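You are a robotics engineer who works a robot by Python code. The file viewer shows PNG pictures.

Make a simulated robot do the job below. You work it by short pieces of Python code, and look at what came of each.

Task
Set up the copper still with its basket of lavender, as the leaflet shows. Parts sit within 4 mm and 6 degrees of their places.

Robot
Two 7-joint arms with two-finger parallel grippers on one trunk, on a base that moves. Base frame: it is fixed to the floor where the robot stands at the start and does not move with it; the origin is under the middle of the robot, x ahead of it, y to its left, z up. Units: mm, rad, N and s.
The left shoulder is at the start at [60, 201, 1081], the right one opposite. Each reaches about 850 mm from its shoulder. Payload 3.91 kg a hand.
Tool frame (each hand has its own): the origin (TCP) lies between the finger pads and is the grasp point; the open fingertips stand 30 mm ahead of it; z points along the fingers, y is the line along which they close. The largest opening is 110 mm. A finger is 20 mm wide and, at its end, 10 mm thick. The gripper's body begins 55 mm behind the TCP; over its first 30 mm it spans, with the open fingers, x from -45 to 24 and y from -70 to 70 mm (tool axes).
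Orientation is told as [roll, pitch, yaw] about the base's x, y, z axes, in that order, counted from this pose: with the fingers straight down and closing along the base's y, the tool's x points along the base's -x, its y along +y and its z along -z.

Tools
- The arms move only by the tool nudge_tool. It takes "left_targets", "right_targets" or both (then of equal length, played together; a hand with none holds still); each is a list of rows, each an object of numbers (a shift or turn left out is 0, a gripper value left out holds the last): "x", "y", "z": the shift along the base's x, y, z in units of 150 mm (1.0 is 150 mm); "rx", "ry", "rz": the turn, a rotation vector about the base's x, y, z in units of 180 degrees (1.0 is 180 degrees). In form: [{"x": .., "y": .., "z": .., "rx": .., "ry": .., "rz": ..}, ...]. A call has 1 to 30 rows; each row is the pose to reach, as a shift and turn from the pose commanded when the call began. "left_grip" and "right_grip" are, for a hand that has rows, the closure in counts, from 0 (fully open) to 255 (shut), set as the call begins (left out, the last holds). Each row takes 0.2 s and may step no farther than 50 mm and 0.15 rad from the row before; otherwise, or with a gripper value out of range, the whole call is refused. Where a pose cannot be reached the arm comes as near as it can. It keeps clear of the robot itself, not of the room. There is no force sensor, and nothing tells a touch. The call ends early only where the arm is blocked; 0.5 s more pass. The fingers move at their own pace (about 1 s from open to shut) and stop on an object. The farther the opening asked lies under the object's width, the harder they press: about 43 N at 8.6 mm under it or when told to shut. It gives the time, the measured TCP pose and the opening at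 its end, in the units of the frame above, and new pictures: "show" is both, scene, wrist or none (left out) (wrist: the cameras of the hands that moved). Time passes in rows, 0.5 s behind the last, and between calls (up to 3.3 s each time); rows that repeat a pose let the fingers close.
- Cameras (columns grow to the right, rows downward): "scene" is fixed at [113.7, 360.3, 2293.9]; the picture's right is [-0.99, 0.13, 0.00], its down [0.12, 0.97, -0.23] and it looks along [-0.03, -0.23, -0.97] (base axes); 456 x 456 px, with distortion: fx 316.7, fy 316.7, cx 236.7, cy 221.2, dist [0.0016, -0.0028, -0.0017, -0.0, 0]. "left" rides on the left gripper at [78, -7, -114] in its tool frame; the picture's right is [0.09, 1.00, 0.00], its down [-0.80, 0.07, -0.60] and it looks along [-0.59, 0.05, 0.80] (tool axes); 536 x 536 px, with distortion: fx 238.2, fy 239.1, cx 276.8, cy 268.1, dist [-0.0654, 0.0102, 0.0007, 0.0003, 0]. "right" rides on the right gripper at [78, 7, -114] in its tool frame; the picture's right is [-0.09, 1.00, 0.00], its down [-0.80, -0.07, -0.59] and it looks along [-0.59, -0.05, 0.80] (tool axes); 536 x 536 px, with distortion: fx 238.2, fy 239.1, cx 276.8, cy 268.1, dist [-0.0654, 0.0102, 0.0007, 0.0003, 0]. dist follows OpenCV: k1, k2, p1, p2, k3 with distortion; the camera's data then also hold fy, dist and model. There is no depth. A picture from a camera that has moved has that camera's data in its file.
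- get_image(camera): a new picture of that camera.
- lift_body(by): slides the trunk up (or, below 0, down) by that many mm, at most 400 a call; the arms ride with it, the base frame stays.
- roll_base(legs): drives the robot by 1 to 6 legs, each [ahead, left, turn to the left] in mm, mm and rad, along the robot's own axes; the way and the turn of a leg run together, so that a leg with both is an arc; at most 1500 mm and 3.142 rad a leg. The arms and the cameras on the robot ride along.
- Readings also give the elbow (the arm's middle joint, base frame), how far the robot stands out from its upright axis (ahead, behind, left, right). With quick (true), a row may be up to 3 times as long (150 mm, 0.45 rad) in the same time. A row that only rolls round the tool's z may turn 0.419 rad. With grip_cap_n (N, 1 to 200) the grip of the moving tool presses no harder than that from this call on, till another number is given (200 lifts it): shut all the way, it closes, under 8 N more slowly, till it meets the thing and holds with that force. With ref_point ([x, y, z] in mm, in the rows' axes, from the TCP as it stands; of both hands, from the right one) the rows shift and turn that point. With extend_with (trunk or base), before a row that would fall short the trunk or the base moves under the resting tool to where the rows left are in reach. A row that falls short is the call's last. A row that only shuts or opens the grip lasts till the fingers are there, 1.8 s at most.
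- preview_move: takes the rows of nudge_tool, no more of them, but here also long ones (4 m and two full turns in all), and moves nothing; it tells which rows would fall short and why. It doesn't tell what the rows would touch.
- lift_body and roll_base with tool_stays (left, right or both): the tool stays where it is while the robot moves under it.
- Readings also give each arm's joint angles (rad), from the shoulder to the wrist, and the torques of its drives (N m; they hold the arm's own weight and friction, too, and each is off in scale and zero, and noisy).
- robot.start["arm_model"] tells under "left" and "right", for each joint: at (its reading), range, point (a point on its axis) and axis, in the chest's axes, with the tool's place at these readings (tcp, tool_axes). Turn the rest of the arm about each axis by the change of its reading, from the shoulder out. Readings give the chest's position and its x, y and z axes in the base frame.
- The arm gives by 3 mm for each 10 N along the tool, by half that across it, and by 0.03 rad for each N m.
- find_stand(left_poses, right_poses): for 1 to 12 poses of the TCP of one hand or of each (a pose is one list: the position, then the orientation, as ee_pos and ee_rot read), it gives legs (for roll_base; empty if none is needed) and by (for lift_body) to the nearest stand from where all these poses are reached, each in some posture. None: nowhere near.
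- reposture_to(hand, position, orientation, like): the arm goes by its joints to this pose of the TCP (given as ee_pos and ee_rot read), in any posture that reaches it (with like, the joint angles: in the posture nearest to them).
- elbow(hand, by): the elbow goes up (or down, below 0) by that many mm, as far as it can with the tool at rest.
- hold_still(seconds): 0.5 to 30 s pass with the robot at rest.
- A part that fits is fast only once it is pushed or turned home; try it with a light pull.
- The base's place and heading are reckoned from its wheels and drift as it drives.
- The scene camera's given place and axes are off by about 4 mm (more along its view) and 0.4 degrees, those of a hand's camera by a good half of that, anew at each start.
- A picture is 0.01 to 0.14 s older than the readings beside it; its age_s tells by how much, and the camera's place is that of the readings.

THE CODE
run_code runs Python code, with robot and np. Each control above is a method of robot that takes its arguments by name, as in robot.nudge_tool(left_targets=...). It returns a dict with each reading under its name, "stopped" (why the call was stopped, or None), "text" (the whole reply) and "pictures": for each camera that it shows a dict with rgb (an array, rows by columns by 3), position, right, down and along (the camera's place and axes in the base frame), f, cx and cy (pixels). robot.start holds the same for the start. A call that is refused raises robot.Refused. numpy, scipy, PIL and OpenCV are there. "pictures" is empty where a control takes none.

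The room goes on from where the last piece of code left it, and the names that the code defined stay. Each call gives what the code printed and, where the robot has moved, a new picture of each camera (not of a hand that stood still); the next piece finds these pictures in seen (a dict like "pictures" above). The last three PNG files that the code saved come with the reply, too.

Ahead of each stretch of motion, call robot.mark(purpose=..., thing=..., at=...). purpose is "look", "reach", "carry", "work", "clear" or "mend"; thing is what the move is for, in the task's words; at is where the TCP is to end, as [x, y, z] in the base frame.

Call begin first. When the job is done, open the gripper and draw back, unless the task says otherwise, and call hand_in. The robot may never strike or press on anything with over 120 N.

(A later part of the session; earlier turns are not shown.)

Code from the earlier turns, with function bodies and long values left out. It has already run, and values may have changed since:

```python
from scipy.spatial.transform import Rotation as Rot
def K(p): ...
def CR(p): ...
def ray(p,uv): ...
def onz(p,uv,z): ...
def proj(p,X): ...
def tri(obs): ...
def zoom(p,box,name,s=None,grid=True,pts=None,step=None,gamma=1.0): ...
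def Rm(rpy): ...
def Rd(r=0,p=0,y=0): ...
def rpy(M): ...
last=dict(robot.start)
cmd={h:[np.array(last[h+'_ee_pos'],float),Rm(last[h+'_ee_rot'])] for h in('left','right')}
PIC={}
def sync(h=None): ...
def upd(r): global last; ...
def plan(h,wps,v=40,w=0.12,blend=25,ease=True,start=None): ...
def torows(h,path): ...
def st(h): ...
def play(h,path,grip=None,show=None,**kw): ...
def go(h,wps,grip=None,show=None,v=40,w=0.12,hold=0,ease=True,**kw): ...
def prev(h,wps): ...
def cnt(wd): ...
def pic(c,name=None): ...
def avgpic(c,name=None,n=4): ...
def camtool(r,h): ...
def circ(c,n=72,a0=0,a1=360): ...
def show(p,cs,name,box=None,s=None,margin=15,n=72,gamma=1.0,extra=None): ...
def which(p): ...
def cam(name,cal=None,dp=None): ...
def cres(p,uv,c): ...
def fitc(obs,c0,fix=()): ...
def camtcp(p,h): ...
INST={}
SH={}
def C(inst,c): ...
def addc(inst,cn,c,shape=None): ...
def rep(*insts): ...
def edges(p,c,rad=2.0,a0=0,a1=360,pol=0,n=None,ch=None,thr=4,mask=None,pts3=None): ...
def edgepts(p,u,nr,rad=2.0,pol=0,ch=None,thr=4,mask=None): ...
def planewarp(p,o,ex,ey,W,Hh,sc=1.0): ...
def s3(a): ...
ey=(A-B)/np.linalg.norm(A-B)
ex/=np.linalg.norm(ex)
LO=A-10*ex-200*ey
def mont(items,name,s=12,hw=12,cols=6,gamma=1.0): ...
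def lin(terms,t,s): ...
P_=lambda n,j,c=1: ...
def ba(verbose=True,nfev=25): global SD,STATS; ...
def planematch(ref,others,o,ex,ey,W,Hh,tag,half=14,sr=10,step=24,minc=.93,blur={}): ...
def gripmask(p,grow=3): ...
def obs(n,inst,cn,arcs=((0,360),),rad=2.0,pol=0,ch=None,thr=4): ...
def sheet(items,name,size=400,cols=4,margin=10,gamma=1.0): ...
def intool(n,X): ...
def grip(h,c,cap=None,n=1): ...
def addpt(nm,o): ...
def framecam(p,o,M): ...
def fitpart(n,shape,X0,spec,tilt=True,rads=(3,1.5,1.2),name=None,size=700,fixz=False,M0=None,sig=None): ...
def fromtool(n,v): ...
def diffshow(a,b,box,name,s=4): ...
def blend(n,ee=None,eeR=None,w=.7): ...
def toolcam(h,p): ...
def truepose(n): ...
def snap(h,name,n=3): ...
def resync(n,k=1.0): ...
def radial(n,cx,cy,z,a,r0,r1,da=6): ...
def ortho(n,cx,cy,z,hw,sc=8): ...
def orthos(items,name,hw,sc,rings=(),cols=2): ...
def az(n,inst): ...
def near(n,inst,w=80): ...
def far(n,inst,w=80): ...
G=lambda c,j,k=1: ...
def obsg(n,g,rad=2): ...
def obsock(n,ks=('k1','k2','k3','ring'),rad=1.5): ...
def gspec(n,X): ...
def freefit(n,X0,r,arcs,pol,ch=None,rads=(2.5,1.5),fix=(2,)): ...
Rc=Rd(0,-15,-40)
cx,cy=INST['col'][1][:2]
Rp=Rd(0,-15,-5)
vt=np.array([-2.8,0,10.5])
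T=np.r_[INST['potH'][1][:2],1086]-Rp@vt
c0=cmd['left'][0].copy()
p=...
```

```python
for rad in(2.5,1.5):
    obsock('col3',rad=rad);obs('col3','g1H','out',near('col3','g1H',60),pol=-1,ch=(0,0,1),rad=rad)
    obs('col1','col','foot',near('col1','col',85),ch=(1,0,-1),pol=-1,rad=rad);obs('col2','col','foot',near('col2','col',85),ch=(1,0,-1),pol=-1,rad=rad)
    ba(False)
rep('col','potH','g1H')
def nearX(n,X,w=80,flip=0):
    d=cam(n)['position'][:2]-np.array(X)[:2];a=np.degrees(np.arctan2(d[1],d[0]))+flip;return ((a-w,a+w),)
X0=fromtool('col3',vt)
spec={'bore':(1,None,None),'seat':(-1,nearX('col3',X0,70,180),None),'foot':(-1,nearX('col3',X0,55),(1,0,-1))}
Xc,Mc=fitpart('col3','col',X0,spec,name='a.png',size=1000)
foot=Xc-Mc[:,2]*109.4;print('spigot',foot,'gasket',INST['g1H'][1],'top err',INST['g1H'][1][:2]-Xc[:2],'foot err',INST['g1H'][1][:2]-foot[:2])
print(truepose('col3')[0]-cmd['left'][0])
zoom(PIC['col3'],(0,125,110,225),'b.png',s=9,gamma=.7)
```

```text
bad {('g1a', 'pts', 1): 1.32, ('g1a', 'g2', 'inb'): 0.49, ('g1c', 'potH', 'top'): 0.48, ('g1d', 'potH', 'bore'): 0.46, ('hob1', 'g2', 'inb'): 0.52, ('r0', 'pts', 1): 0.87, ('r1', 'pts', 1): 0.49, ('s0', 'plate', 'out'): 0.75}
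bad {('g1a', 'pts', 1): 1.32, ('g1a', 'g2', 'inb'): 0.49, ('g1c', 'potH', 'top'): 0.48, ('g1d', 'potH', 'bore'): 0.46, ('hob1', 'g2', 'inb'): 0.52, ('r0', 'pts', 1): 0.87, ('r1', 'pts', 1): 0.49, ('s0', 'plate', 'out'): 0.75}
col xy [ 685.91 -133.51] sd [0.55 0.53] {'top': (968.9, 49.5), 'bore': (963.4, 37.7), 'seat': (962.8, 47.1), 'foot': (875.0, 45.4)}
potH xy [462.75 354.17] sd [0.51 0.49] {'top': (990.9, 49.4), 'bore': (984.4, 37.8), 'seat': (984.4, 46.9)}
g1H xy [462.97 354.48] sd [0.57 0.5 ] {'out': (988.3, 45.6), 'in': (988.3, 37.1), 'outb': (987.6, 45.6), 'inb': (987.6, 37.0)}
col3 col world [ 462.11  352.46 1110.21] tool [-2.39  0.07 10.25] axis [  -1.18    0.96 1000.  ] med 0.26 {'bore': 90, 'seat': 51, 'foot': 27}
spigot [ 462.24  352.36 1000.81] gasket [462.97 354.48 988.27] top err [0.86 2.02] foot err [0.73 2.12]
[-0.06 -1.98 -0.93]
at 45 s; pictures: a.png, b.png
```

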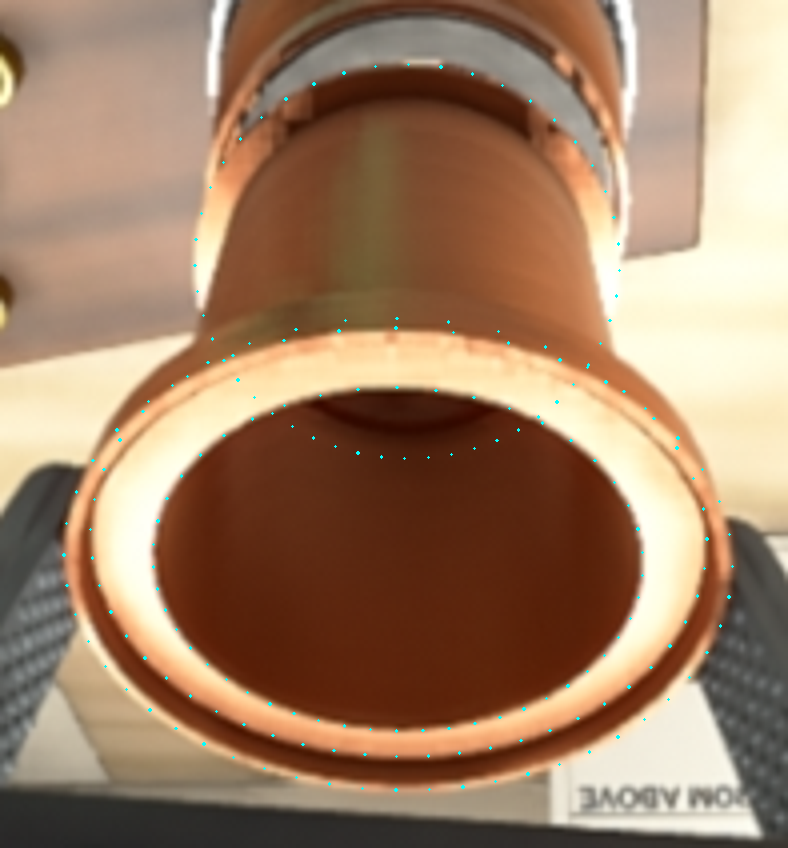

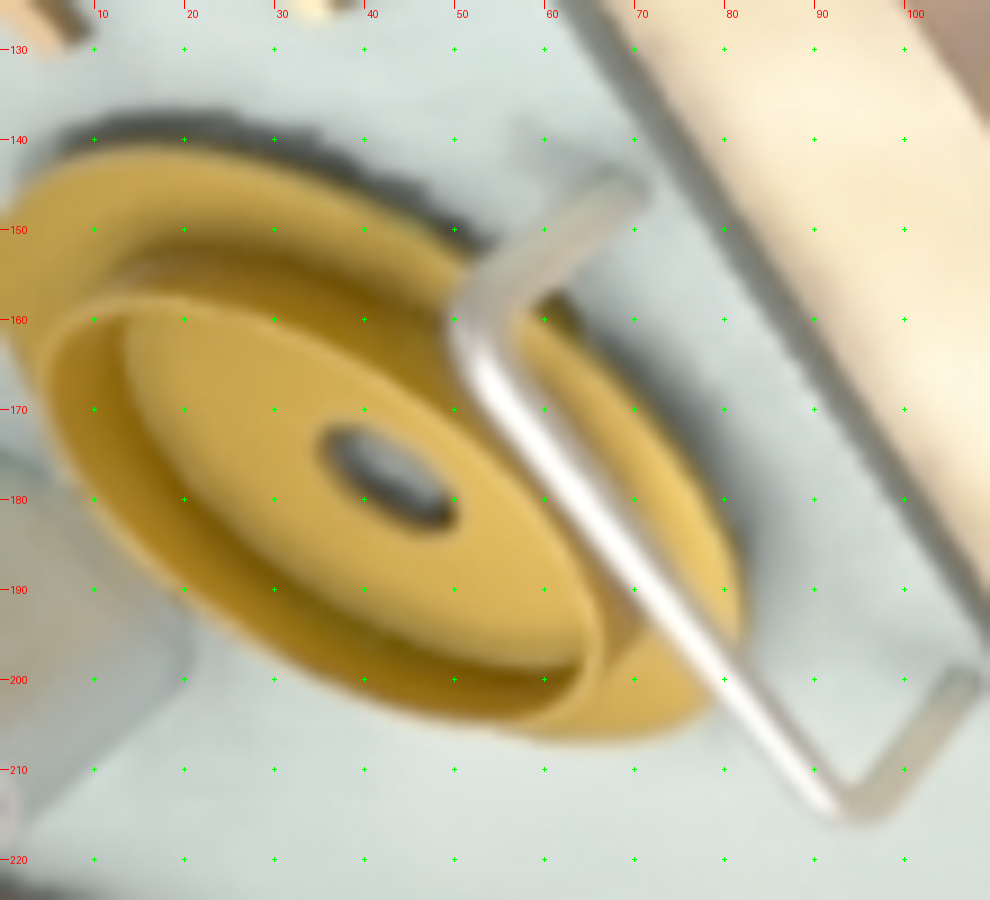

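```python
AM=robot.start['arm_model']
def fk(h,q):
    m=AM[h];Rr=np.eye(3);t=np.zeros(3);pts=[];axs=[]
    for i in range(7):
        a=np.array(m['axis'][i]);a/=np.linalg.norm(a);p=np.array(m['point'][i])
        pts.append(Rr@p+t);axs.append(Rr@a)
        Ri=Rot.from_rotvec(a*(q[i]-m['at'][i])).as_matrix()
        t=t+Rr@(p-Ri@p);Rr=Rr@Ri
    return Rr@np.array(m['tcp'])+t,Rr@np.array(m['tool_axes']).T,np.array(pts),np.array(axs)
def force(h,tq0,tq1=None):
    q=last[h+'_joint angles'];tq1=last[h+'_joint torques'] if tq1 is None else tq1
    p,M,pts,axs=fk(h,q);J=np.cross(axs,(p-pts)/1000);w=1/np.array([.3,.35,.25,.2,.06,.06,.05])
    A=np.vstack([np.c_[J,axs]*w[:,None],np.c_[np.zeros((3,3)),np.eye(3)/.3]])
    f=np.linalg.lstsq(A,np.r_[-(np.array(tq1)-np.array(tq0))*w,0,0,0],rcond=None)[0]
    print('force on tool ~',np.round(f[:3],1),'moment',np.round(f[3:],2));return f[:3]
resync('col3');tq=last['left_joint torques']
d=np.r_[0.7,1.9,0];c0=cmd['left'][0].copy()
r=go('left',[(c0+d+[0,0,-5],None,7),(c0+d+[0,0,-26],None,7)])
force('left',tq)
p=snap('left','col4')
for rad in(2.5,1.5):
    obsock('col4',rad=rad);ba(False)
X0=fromtool('col4',[-2.4,0,10.3])
Xc,Mc=fitpart('col4','col',X0,spec,name='a.png',size=1000)
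```

```text
resync [-0.06 -1.98 -0.93] [-1.49  0.23 -0.92]
left pos [ 459.2  353.7 1093.2] rpy° [ -0.11 -14.95  -4.98] w 98.0 err [ 1.34 -1.05 -0.29] | q [0.18, 0.06, -0.15, 1.97, -0.29, 0.78, -0.28] elbow [140.3, 321.1, 1451.8] chest [60.1, 0.5, 1136.3] stopped None t 46.9
force on tool ~ [ 0.5  0.6 -0.1] moment [-0.09  0.03 -0.04]
col4 true-cmd [ 0.38 -0.72  0.22] rot [-2.23  1.19 -0.84] tq [-2.66, -7.55, 2.51, -5.99, 0.02, -0.43, -0.01]
bad {('g1a', 'pts', 1): 1.32, ('g1a', 'g2', 'inb'): 0.49, ('g1c', 'potH', 'top'): 0.48, ('g1d', 'potH', 'bore'): 0.46, ('hob1', 'g2', 'inb'): 0.52, ('r0', 'pts', 1): 0.88, ('r1', 'pts', 1): 0.49, ('s0', 'plate', 'out'): 0.75}
bad {('g1a', 'pts', 1): 1.32, ('g1a', 'g2', 'inb'): 0.49, ('g1c', 'potH', 'top'): 0.48, ('g1d', 'potH', 'bore'): 0.46, ('hob1', 'g2', 'inb'): 0.52, ('r0', 'pts', 1): 0.88, ('r1', 'pts', 1): 0.49, ('s0', 'plate', 'out'): 0.74}
col4 col world [ 462.9   353.89 1084.07] tool [-2.54  0.08 10.49] axis [ -4.97   0.19 999.99] med 0.16 {'bore': 90, 'seat': 51, 'foot': 31}
at 47 s; pictures: scene, left, a.png
```

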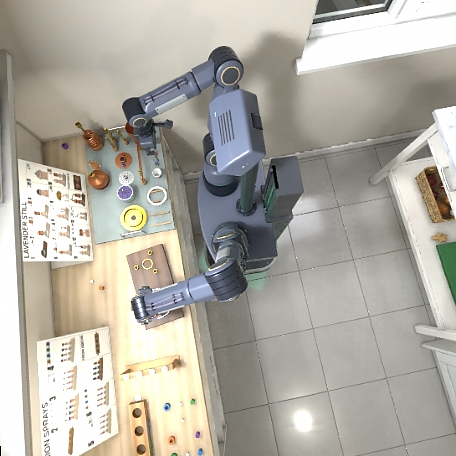

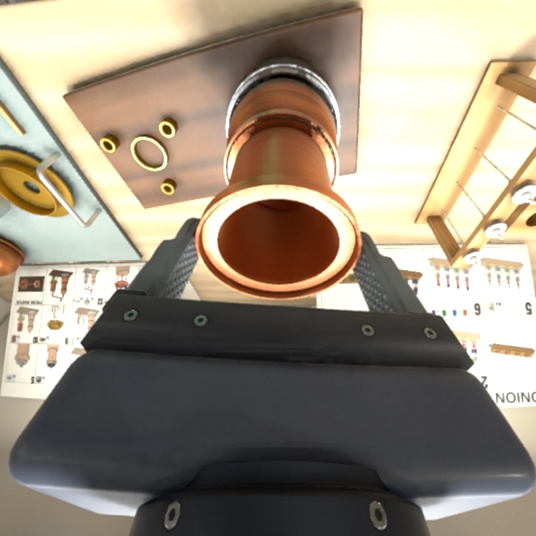

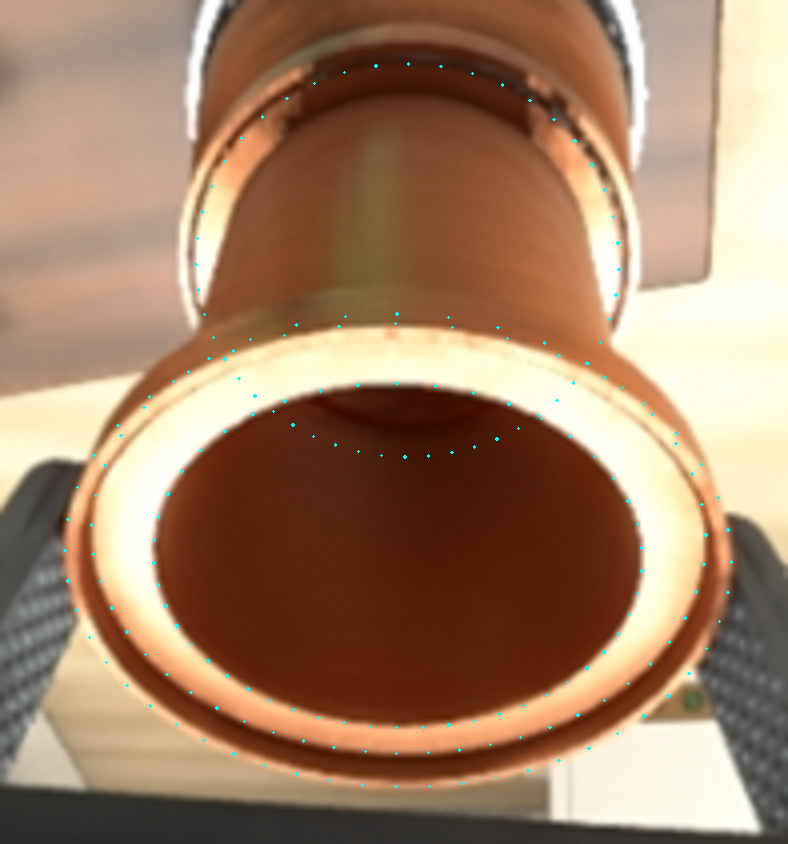

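```python
def down(h,dz,d=(0,0),ref=None):
    tq=ref or last[h+'_joint torques'];z0=last[h+'_ee_pos'][2]
    r=go(h,[(cmd[h][0]+[d[0],d[1],-dz],None,7)],ease=False);print('moved',round(last[h+'_ee_pos'][2]-z0,1));return force(h,tq)
down('left',4)
p=snap('left','col5')
def qba():
    import io,contextlib
    with contextlib.redirect_stdout(io.StringIO()): ba(False)
    b={k:round(float(v),2) for k,v in STATS.items() if v>.55 and k not in KNOWN};KNOWN.update(b)
    if b: print('bad',b)
KNOWN=set(k for k,v in STATS.items() if v>.45)
for rad in(2.5,1.5):
    obsock('col5',rad=rad);qba()
X0=fromtool('col5',[-2.4,0,10.3])
Xc,Mc=fitpart('col5','col',X0,spec)
```

```text
left pos [ 459.6  353.5 1092.8] rpy° [  0.   -14.95  -5.1 ] w 98.0 err [ 1.74 -1.25  3.31] | q [0.18, 0.06, -0.15, 1.97, -0.29, 0.78, -0.28] elbow [138.4, 318.6, 1454.3] chest [59.9, 0.2, 1136.5] stopped None t 47.4
moved -0.4
force on tool ~ [-0.7  0.6  6.6] moment [0.03 0.04 0.02]
col5 true-cmd [ 0.77 -0.92  3.91] rot [-0.44  0.93 -2.04] tq [-2.31, -5.27, 2.02, -4.16, 0.08, -0.25, -0.02]
col5 col world [ 463.4   353.62 1083.92] tool [-2.53  0.08 10.42] axis [  -2.65   -0.95 1000.  ] med 0.16 {'bore': 90, 'seat': 51, 'foot': 31}
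at 47 s; pictures: scene
```

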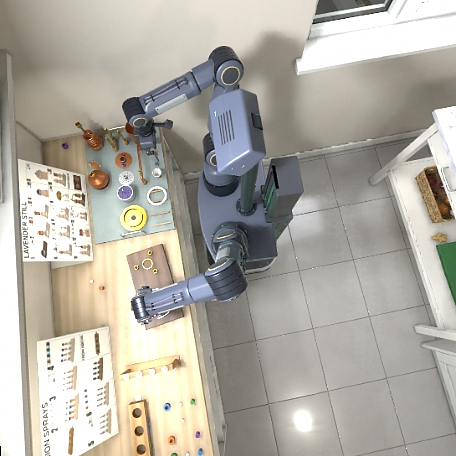

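```python
INST['colH']=['col',Xc.copy()]
obs('col5','colH','bore',pol=1,rad=1.5);obs('col5','colH','seat',far('col5','colH',70),pol=-1,rad=1.5)
cmd['left'][0]=cmd['left'][0]+np.array([0.5,-0.7,0.3])
c0=cmd['left'][0].copy()
robot.mark(purpose='clear',thing='copper column',at=(c0+[-8,0,45]).tolist())
r=grip('left',0)
bx,by=INST['basket'][1][:2];print(C('basket','stem'))
r=go('left',[(c0+[-5,0,45],None,25),([480,240,1145],Rd(0,-8,-15))])
robot.mark(purpose='reach',thing='basket of lavender',at=[bx,by,950])
r=go('left',[([bx-5,by+25,1030],Rd(0,0,-30)),([bx,by,1000],None,30),([bx,by,950],None,20)],grip=cnt(34))
p=snap('left','bas1');PIC['s5']=avgpic('scene',n=6)
for rad in(3,1.5):
    obs('bas1','basket','rim',pol=-1,rad=rad);qba()
print(intool('bas1',C('basket','stem')[:3]),intool('bas1',INST['basket'][1]))
zoom(p,(0,0,536,320),'a.png',s=3)
```

```text
left pos [ 457.4  354.5 1090.2] rpy° [  0.   -14.9   -4.98] w 110.0 err [-0.96  0.45  0.41] | q [0.18, 0.06, -0.15, 1.97, -0.3, 0.77, -0.28] elbow [141.1, 321.0, 1449.6] chest [60.0, 0.4, 1136.3] stopped None t 48.4
[ 566.77 -155.59  942.42    3.5 ]
left pos [ 479.6  239.9 1145.9] rpy° [  0.06  -7.96 -14.67] w 110.0 err [-0.4 -0.1  0.9] | q [-0.05, 0.13, 0.05, 1.83, -0.37, 1.1, -0.03] elbow [164.1, 311.4, 1452.2] chest [60.1, 0.2, 1136.3] stopped None t 50.3
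left pos [ 567.7 -155.6  949.9] rpy° [  0.11   0.23 -29.79] w 33.9 err [ 0.93 -0.01 -0.1 ] | q [-0.58, 1.28, 0.15, 1.0, -0.47, 1.13, 0.38] elbow [391.1, 67.1, 1284.8] chest [62.5, -1.4, 1136.5] stopped None t 54.5
bas1 true-cmd [0.15 0.68 0.49] rot [3.07 2.28 2.65] tq [-5.05, -18.71, 2.06, -4.84, -0.05, -0.12, -0.12]
[-0.53 -0.7   7.86] [-0.64 -0.75 38.52]
at 55 s; pictures: scene, left, a.png
```

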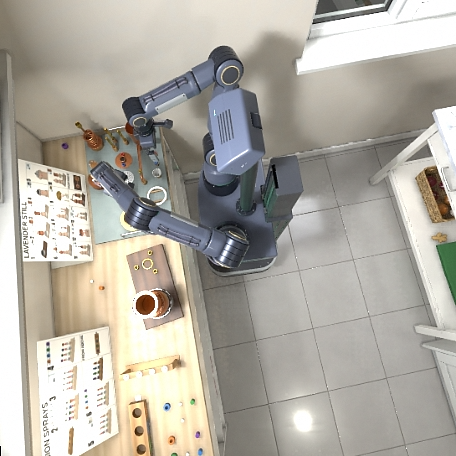

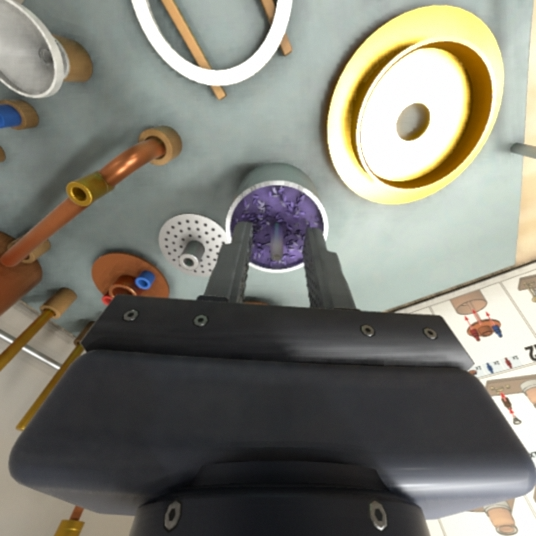

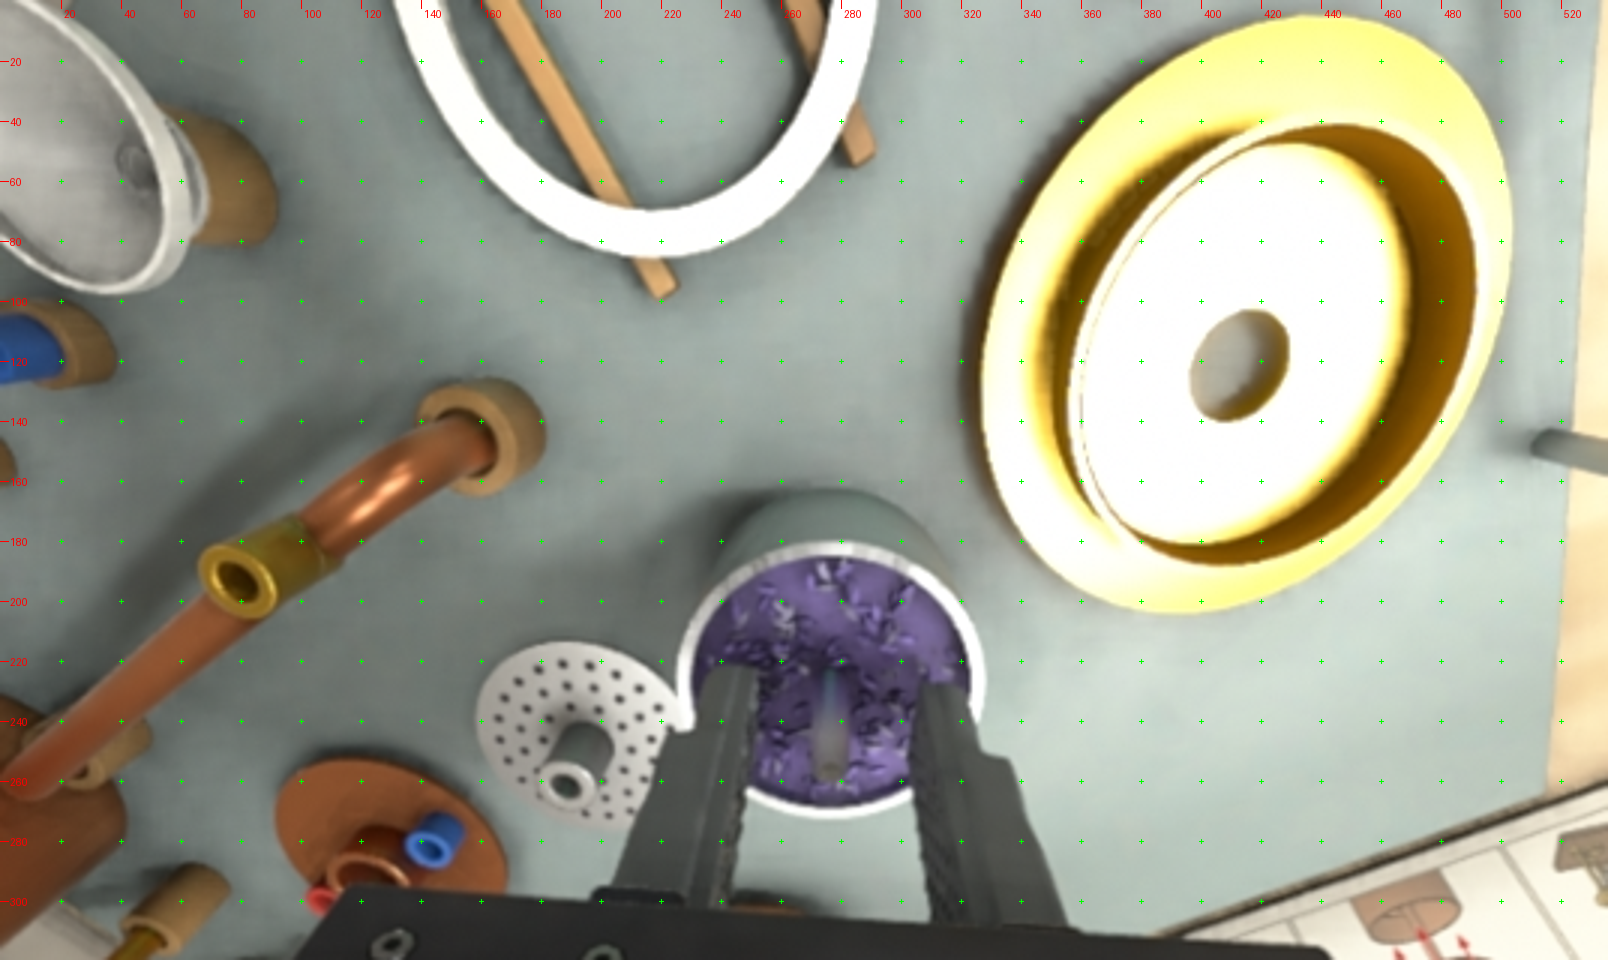

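```python
gray=(1/3,1/3,1/3)
for rad in(2.5,1.5):
    obs('bas1','plate','out',ch=(1,0.3,-1.3),pol=-1,rad=rad);obs('bas1','g2','out',far('bas1','g2',130),pol=-1,rad=rad)
    for n in('bas1','col1','col2'):
        obs(n,'sieve','out',ch=(1,-.5,0.3),pol=-1,rad=rad);obs(n,'sieve','kin',pol=1,rad=rad);obs(n,'sieve','knob',near(n,'sieve',90),pol=-1,rad=rad)
    obs('r1','sieve','out',pol=-1,rad=rad)
    qba()
rep('sieve','basket','plate')
bx,by=INST['basket'][1][:2]
print(fitc([('bas1',s3([(722,545),(770,500),(835,488),(900,510),(945,560)])),('col2',s3([(615,170),(600,90),(600,270),(560,10)])),('pot2',np.array([(80,171.5),(120,187),(131,215)]))],[bx,by,860,35.5],fix=(0,1)))
SH[('basket','base')]=np.array([860-INST['basket'][1][2],35.6]);SH[('basket','rin')]=np.array([0,32.8])
resync('bas1',.7)
r=grip('left',255,n=3)
c0=cmd['left'][0].copy();H=INST['colH'][1]
robot.mark(purpose='carry',thing='basket of lavender into the column',at=[H[0],H[1],1078.5])
if 4<last['left_grip_width']<9:
    r=go('left',[(c0+[0,0,50],None,20),([540,0,1110],None),([485,250,1205],Rd(0,0,-5)),([H[0],H[1],1205],None,30),([H[0],H[1],1186],None,12)])
    p=snap('left','bas2');zoom(p,(130,60,430,320),'a.png',s=4)
```

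```text
sieve xy [ 572.23 -245.38] sd [0.49 0.52] {'out': (863.9, 35.7), 'knob': (887.0, 8.7), 'kin': (887.6, 4.5)}
basket xy [ 566.85 -155.62] sd [0.46 0.43] {'rim': (911.8, 35.8), 'stem': (942.4, 3.5)}
plate xy [546.69 -41.59] sd [0.46 0.43] {'out': (872.1, 60.2), 'hole': (871.8, 11.7)}
(array([ 566.85, -155.62,  862.06,   35.89]), 1.12)
resync [-0.04  0.6   0.19] [1.79 2.15 2.38]
left pos [ 567.9 -155.3  950. ] rpy° [  0.11   0.23 -29.79] w 6.6 err [ 1.17 -0.31 -0.19] | q [-0.58, 1.28, 0.15, 1.0, -0.47, 1.14, 0.38] elbow [391.1, 67.1, 1284.8] chest [62.6, -1.3, 1136.5] stopped None t 55.9
left pos [ 463.5  353.3 1185.3] rpy° [-0.11 -0.17 -5.1 ] w 6.6 err [ 0.3  -0.37 -0.7 ] | q [0.08, 0.11, -0.09, 1.6, -0.34, 1.38, -0.2] elbow [159.9, 317.9, 1450.1] chest [60.7, 0.1, 1136.0] stopped None t 61.1
bas2 true-cmd [ 0.2   0.01 -0.45] rot [-3.14 -2.32 -2.35] tq [-2.95, -7.61, 2.48, -6.44, -0.08, -0.01, -0.08]
at 61 s; pictures: scene, left, a.png
```

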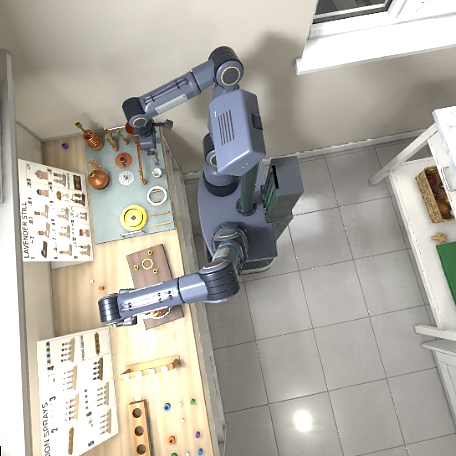

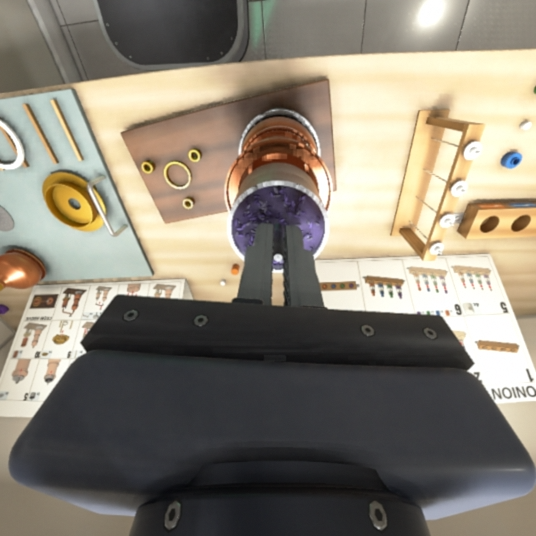

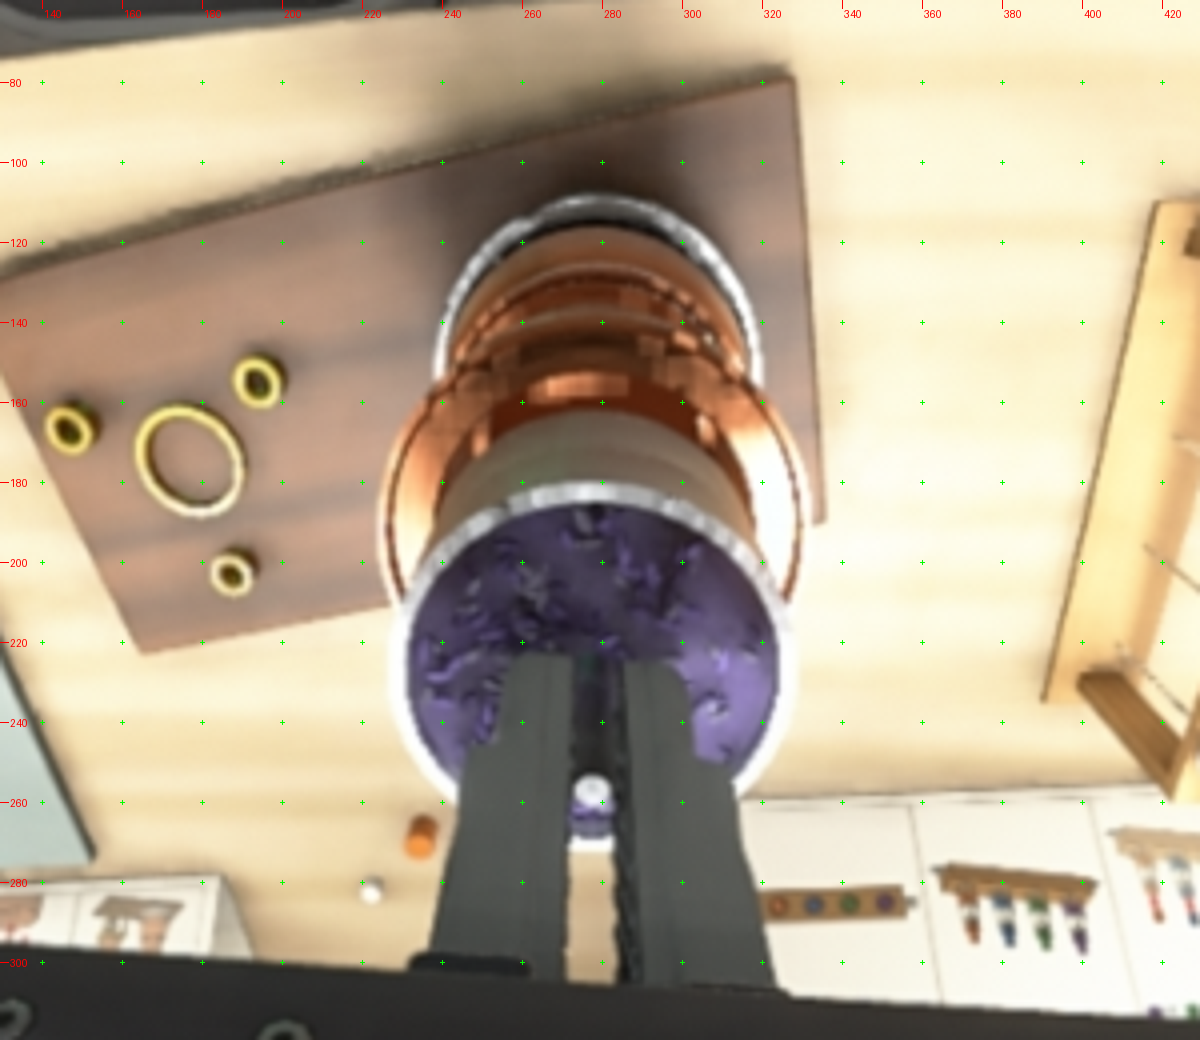

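```python
for rad in(2.5,1.5):
    obsock('bas2',rad=rad);obs('bas2','colH','top',near('bas2','colH',110),rad=rad);obs('bas2','colH','bore',near('bas2','colH',70),pol=1,rad=rad)
    for n in('bas1','col1','col2','pot2'): obs(n,'basket','rin',ch=(0,1,0),pol=1,rad=rad,arcs=near(n,'basket',100))
    qba()
rep('colH','basket')
X0=fromtool('bas2',[-.6,0,38.5])
specb={'rin':(1,nearX('bas2',X0,130),(0,1,0)),'base':(-1,nearX('bas2',X0,50),(0,.5,.5))}
Xb,Mb=fitpart('bas2','basket',X0,specb,name='a.png',size=900)
print('base',Xb-51.8*Mb[:,2],'col',INST['colH'][1]);print(truepose('bas2')[0]-cmd['left'][0])
sheet([('bas2','colH')],'b.png',size=800)
```

```text
bad {('bas2', 'colH', 'top'): 0.62}
colH xy [462.85 353.62] sd [0.57 0.49] {'top': (1084.1, 49.3), 'bore': (1078.5, 37.6), 'seat': (1078.5, 46.7), 'foot': (990.4, 45.3)}
basket xy [ 566.84 -155.64] sd [0.46 0.43] {'rim': (911.9, 35.8), 'stem': (942.6, 3.5), 'base': (860.1, 35.6), 'rin': (911.8, 32.8)}
bas2 basket world [ 464.59  353.47 1146.64] tool [-0.99  0.05 39.18] axis [ -7.58   4.72 999.96] med 0.09 {'rin': 55, 'base': 20}
base [ 464.98  353.22 1094.84] col [ 462.85  353.62 1084.14]
[ 0.34 -0.03 -0.19]
at 61 s; pictures: a.png, b.png
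```

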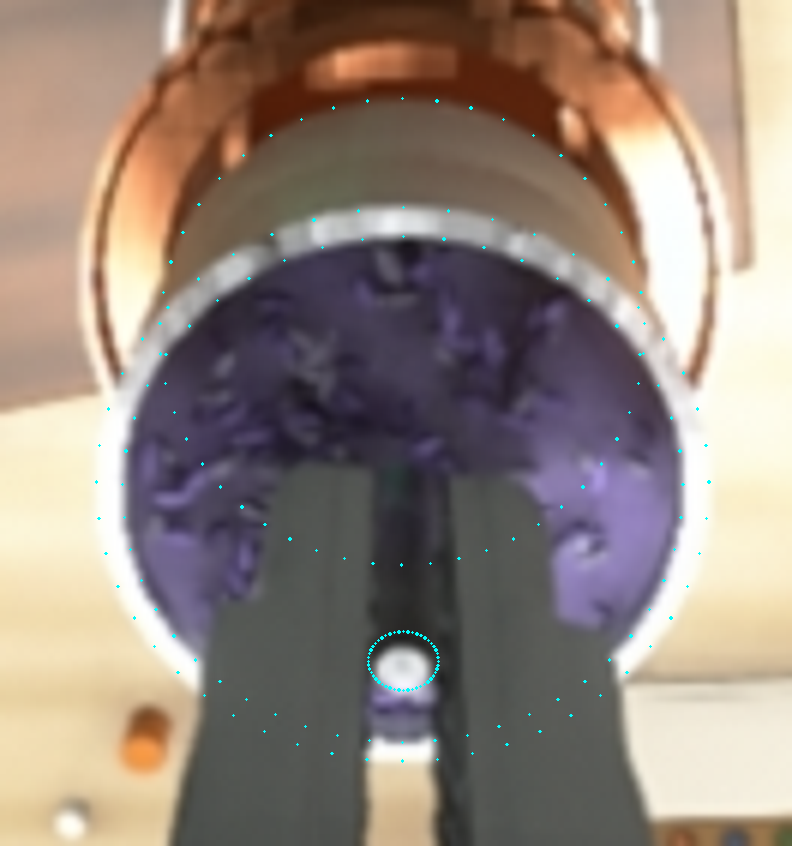

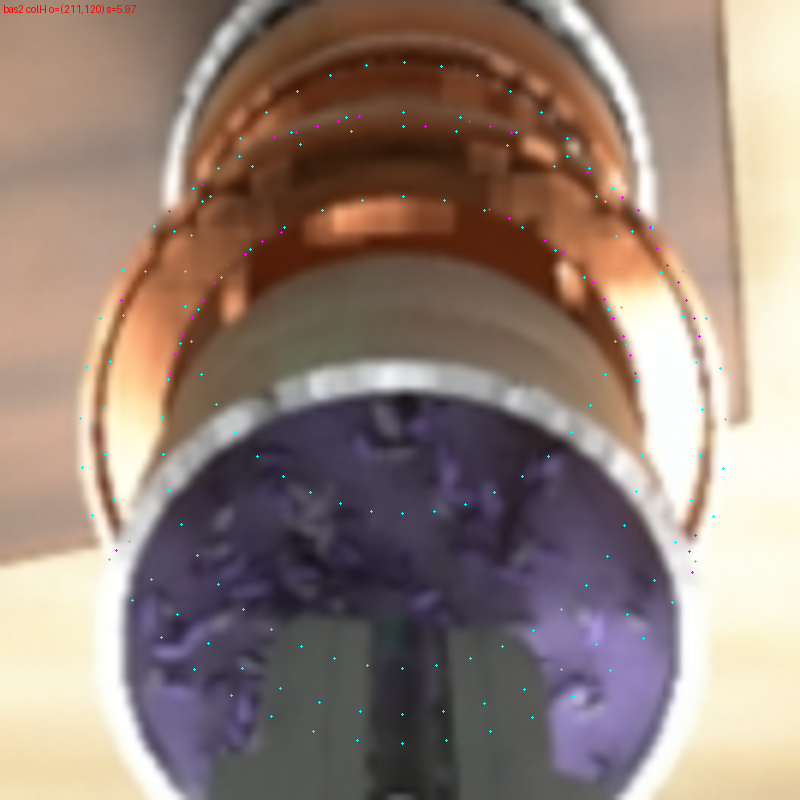

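```python
resync('bas2');tq=last['left_joint torques'];c0=cmd['left'][0].copy();d=np.array([-2.0,0.3,0])
r=go('left',[(c0+d+[0,0,-6],None,7),(c0+d+[0,0,-22],None,10)])
f=force('left',tq)
if f[2]<4 and abs(last['left_ee_pos'][2]-cmd['left'][0][2])<3:
    r=go('left',[(c0+d+[0,0,-98],None,20),(c0+d+[0,0,-108.5],None,7)]);force('left',tq)
p=snap('left','bas3');zoom(p,(170,120,390,320),'a.png',s=5,gamma=.7)
```

```text
resync [ 0.34 -0.03 -0.19] [-3.25 -1.73 -2.3 ]
left pos [ 461.6  353.8 1164.2] rpy° [-0.11 -0.06 -5.1 ] w 6.6 err [ 0.06 -0.14  0.39] | q [0.1, 0.12, -0.1, 1.66, -0.34, 1.31, -0.21] elbow [162.1, 317.8, 1448.5] chest [60.7, 0.2, 1136.0] stopped None t 62.2
force on tool ~ [ 1.5 -0.9  1.1] moment [0.26 0.39 0.04]
left pos [ 461.5  354.3 1079.1] rpy° [ 0.   -0.06 -5.1 ] w 6.6 err [-0.04  0.36  1.79] | q [0.15, 0.22, -0.13, 1.81, -0.36, 1.04, -0.2] elbow [194.2, 325.1, 1441.0] chest [60.4, -0.1, 1136.2] stopped None t 63.9
force on tool ~ [2.8 1.8 8.9] moment [-0.09  0.67 -0.05]
bas3 true-cmd [-0.36  0.7   2.13] rot [-0.18 -0.28 -2.19] tq [-2.59, -5.52, 1.63, -3.4, 0.19, -0.1, -0.03]
at 64 s; pictures: scene, left, a.png
```

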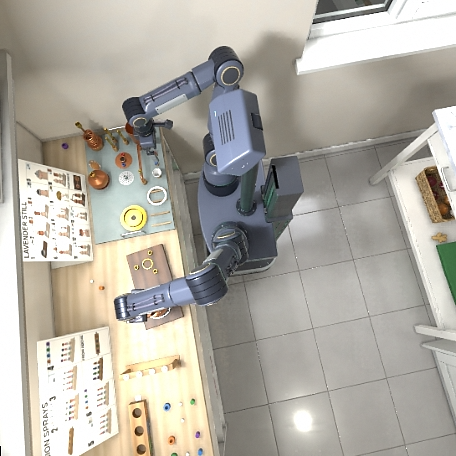

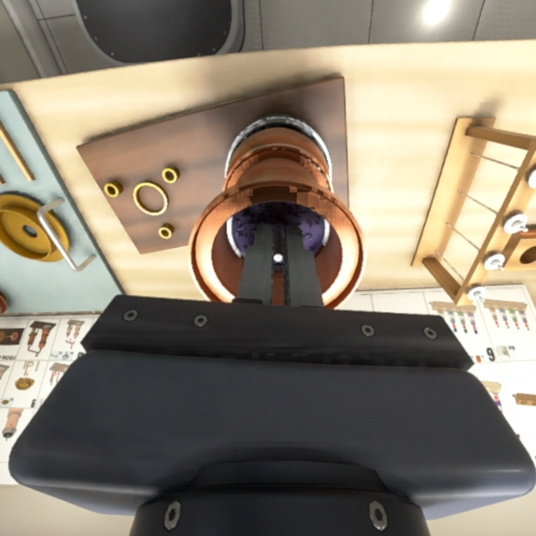

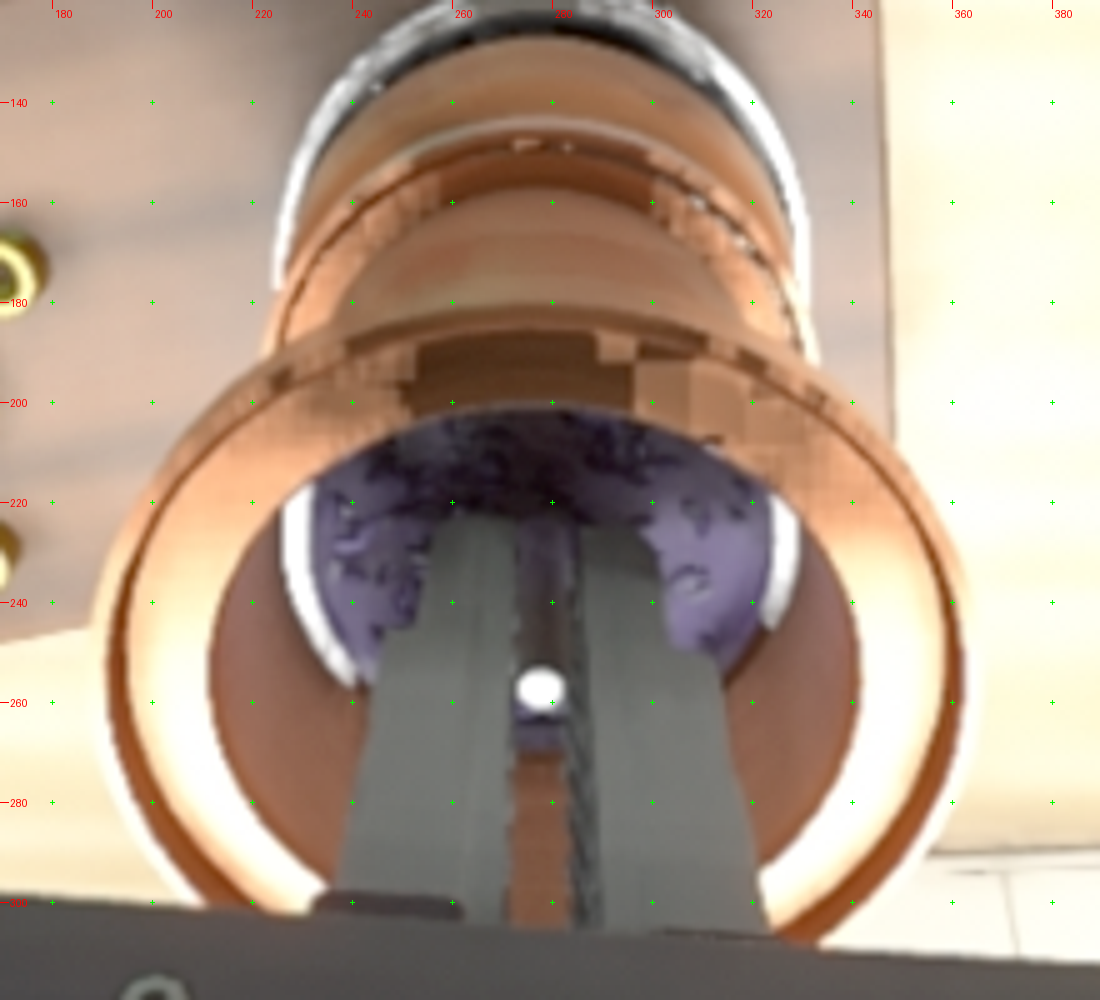

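```python
for rad in(2.5,1.5):
    obsock('bas3',rad=rad);obs('bas3','colH','bore',pol=1,rad=rad);obs('bas3','colH','seat',far('bas3','colH',100),pol=-1,rad=rad);qba()
X0=fromtool('bas3',[-1,0,39.2])
Xb,Mb=fitpart('bas3','basket',X0,{'rin':(1,((55,100),(-110,-60)),(0,1,0))},tilt=False,fixz=True,name='a.png')
rep('colH')
c0=cmd['left'][0].copy()
robot.mark(purpose='clear',thing='basket of lavender',at=(c0+[0,0,55]).tolist())
r=grip('left',cnt(20))
r=go('left',[(c0+[0,0,55],None,25)])
p=snap('left','bas4');zoom(p,(170,120,390,320),'b.png',s=5,gamma=.7)
```

```text
bas3 basket world [ 462.48  354.35 1040.65] tool [-1.2   0.13 39.2 ] axis [  -0.   -0. 1000.] med 0.07 {'rin': 15}
colH xy [462.82 353.64] sd [0.54 0.47] {'top': (1084.0, 49.3), 'bore': (1078.4, 37.6), 'seat': (1078.4, 46.6), 'foot': (990.3, 45.3)}
left pos [ 461.7  354.  1076. ] rpy° [-0.11  0.06 -5.04] w 19.6 err [ 0.16  0.06 -1.31] | q [0.15, 0.22, -0.14, 1.81, -0.36, 1.04, -0.2] elbow [194.7, 327.6, 1440.2] chest [60.7, 0.1, 1135.9] stopped None t 64.7
left pos [ 462.4  354.  1132.7] rpy° [-0.11 -0.06 -5.04] w 19.6 err [0.86 0.06 0.39] | q [0.11, 0.15, -0.11, 1.72, -0.35, 1.22, -0.2] elbow [169.9, 322.4, 1447.8] chest [60.6, 0.1, 1136.0] stopped None t 65.9
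bas4 true-cmd [0.37 0.13 0.65] rot [-2.55 -0.57 -1.04] tq [-2.87, -7.38, 2.21, -6.04, -0.05, -0.01, -0.05]
at 66 s; pictures: scene, left, a.png, b.png
```

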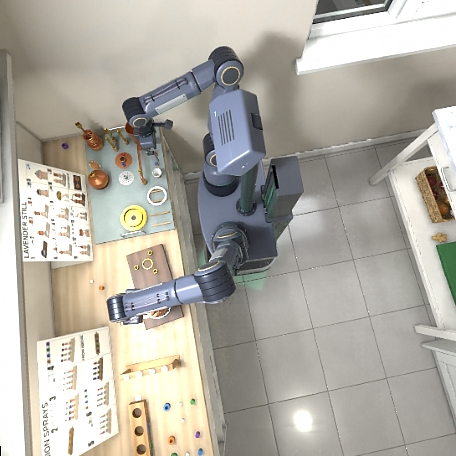

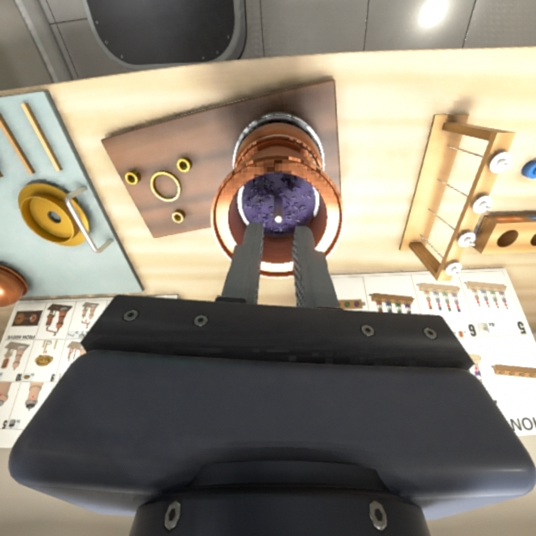

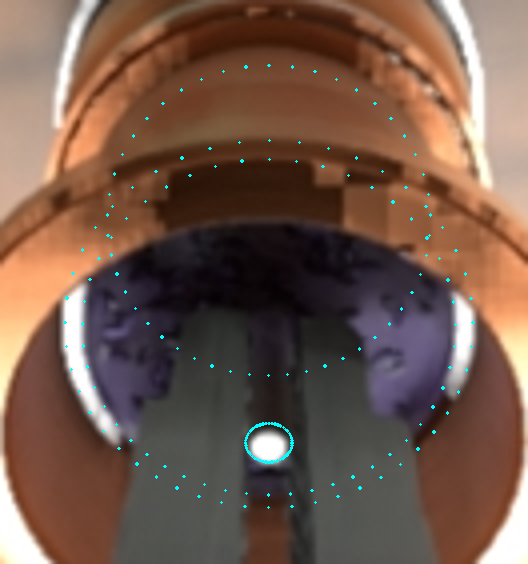

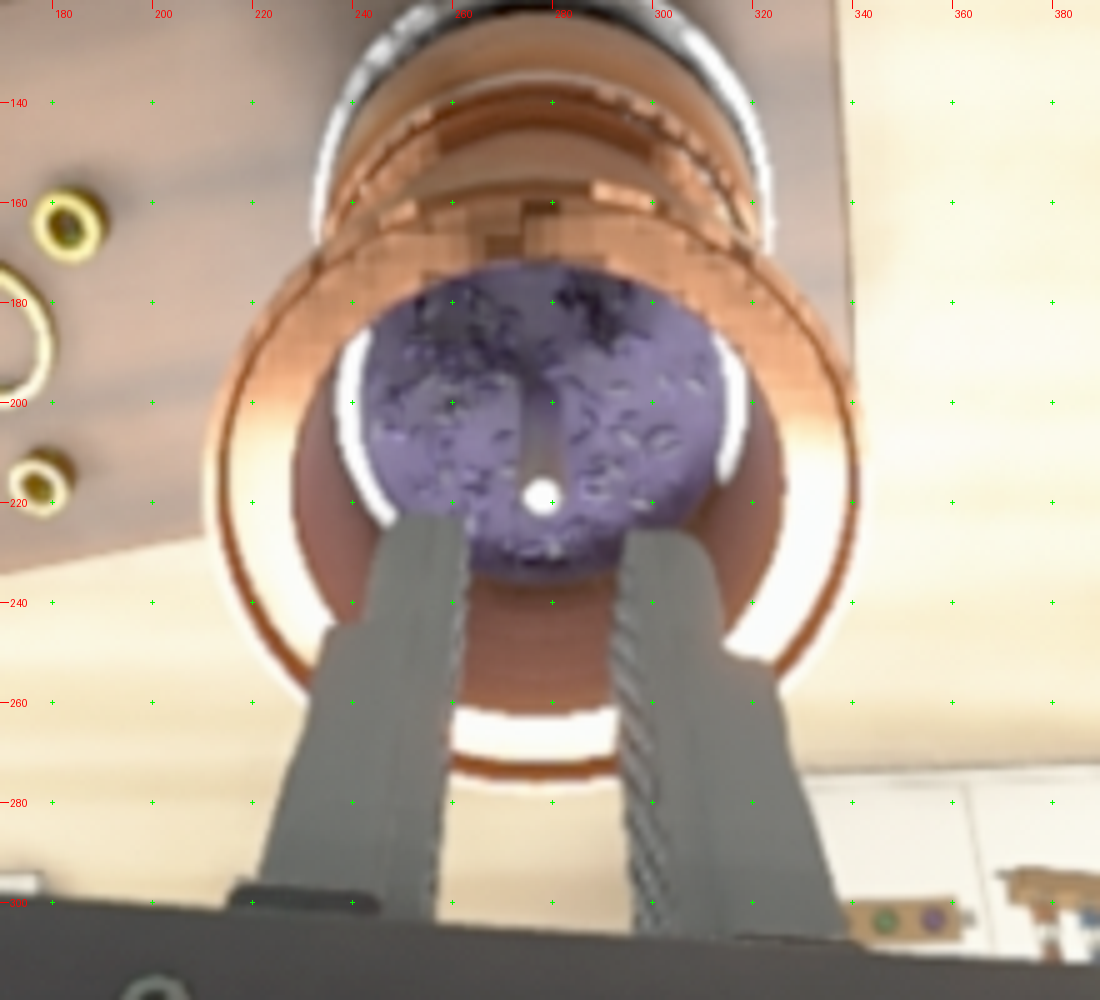

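```python
for rad in(2.5,1.5):
    obsock('bas4',rad=rad);obs('bas4','colH','bore',pol=1,rad=rad);obs('bas4','colH','seat',far('bas4','colH',100),pol=-1,rad=rad);qba()
STEM=onz(cam('bas4'),(277.8,218.8),1071.3);print('stem',STEM,tri([(cam('bas4'),(277.8,218.8)),(cam('bas3'),(277.5,257.5))]))
resync('bas4',.7)
def go2(lw,rw,lg=None,rg=None,v=40,w=.12,**kw):
    pl=plan('left',lw,v=v,w=w);pr=plan('right',rw,v=v,w=w);n=max(len(pl),len(pr))
    pl+=[pl[-1]]*(n-len(pl));pr+=[pr[-1]]*(n-len(pr))
    for i in range(0,n,30):
        a=dict(left_targets=torows('left',pl[i:i+30]),right_targets=torows('right',pr[i:i+30]))
        if lg is not None:a['left_grip']=int(lg)
        if rg is not None:a['right_grip']=int(rg)
        r=upd(robot.nudge_tool(**a,**kw));j=min(i+29,n-1)
        cmd['left']=[pl[j][0].copy(),pl[j][1].copy()];cmd['right']=[pr[j][0].copy(),pr[j][1].copy()]
        if r['stopped']: print('STOPPED',r['text']);sync();break
    st('left');st('right');return r
sx,sy=INST['sieve'][1][:2];Rs=Rd(0,-6,-42)
Ts=np.array([sx,sy,879.5])-21*Rs[:,2];print(Ts)
prev('left',[(Ts+[0,0,80],Rs),(Ts,Rs)]);prev('right',[([410,-365,1130],Rd(0,0,0))])
```

```text
stem [ 462.94  354.22 1071.3 ] (array([ 461.99,  354.24, 1073.35]), [[0.0, 0.0], [-0.0, -0.0]])
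resync [-0.05  0.18  0.41] [-1.4   0.47 -2.06]
[ 570.58 -243.84  900.38]
every row is in reach
every row is in reach
at 66 s; pictures: scene
```

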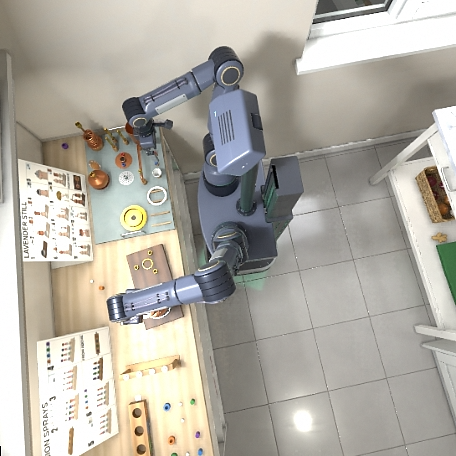

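```python
robot.mark(purpose='reach',thing='sieve',at=Ts.tolist())
c0=cmd['left'][0].copy()
r=go2([([490,240,1135],Rd(0,-2,-12)),(Ts+[-5,25,100],Rs),(Ts+[0,0,50],None,30),(Ts,None,18)],[([410,-365,1130],Rd(0,0,0),25)],lg=cnt(40))
p=snap('left','sv1');snap('right','r2')
for rad in(2.5,1.5):
    n='sv1';obs(n,'sieve','out',pol=-1,rad=rad);obs(n,'sieve','kin',pol=1,rad=rad);obs(n,'plate','out',ch=(1,0.3,-1.3),pol=-1,rad=rad);qba()
print(intool('sv1',C('sieve','knob')[:3]),intool('sv1',INST['sieve'][1]));rep('sieve')
zoom(p,(0,0,536,320),'a.png',s=3);zoom(PIC['r2'],(0,80,536,320),'b.png',s=3)
```

```text
left pos [ 571.1 -242.9  899. ] rpy° [ -0.11  -6.07 -42.  ] w 39.9 err [ 0.52  0.94 -1.38] | q [-0.67, 1.53, 0.19, 0.7, -0.52, 1.09, 0.22] elbow [382.9, 8.5, 1220.3] chest [62.1, -2.7, 1136.8] stopped None t 71.4
right pos [ 410.2 -365.7 1130.5] rpy° [ 0.17  0.11 -0.06] w 109.9 err [ 0.2 -0.7  0.5] | q [0.2, 0.01, -0.08, 1.87, -0.36, 1.19, -0.16] elbow [122.5, -318.9, 1451.5] chest [62.1, -2.7, 1136.8] stopped None t 71.4
sv1 true-cmd [ 0.08  1.92 -0.36] rot [-1.72  0.43 -0.49] tq [-5.43, -19.73, 2.05, -5.81, -0.08, -0.12, -0.14]
r2 true-cmd [ 0.3  -0.87  0.53] rot [ 1.78  2.57 -0.76] tq [-1.6, -6.53, 2.26, -5.53, 0.04, 0.12, 0.04]
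few edges sv1 plate out
few edges sv1 plate out
[-1.68 -1.21 13.17] [ 0.77 -1.18 36.17]
sieve xy [ 572.23 -245.22] sd [0.48 0.5 ] {'out': (864.2, 35.7), 'knob': (887.3, 8.7), 'kin': (887.9, 4.5)}
at 71 s; pictures: scene, right, left, a.png, b.png
```

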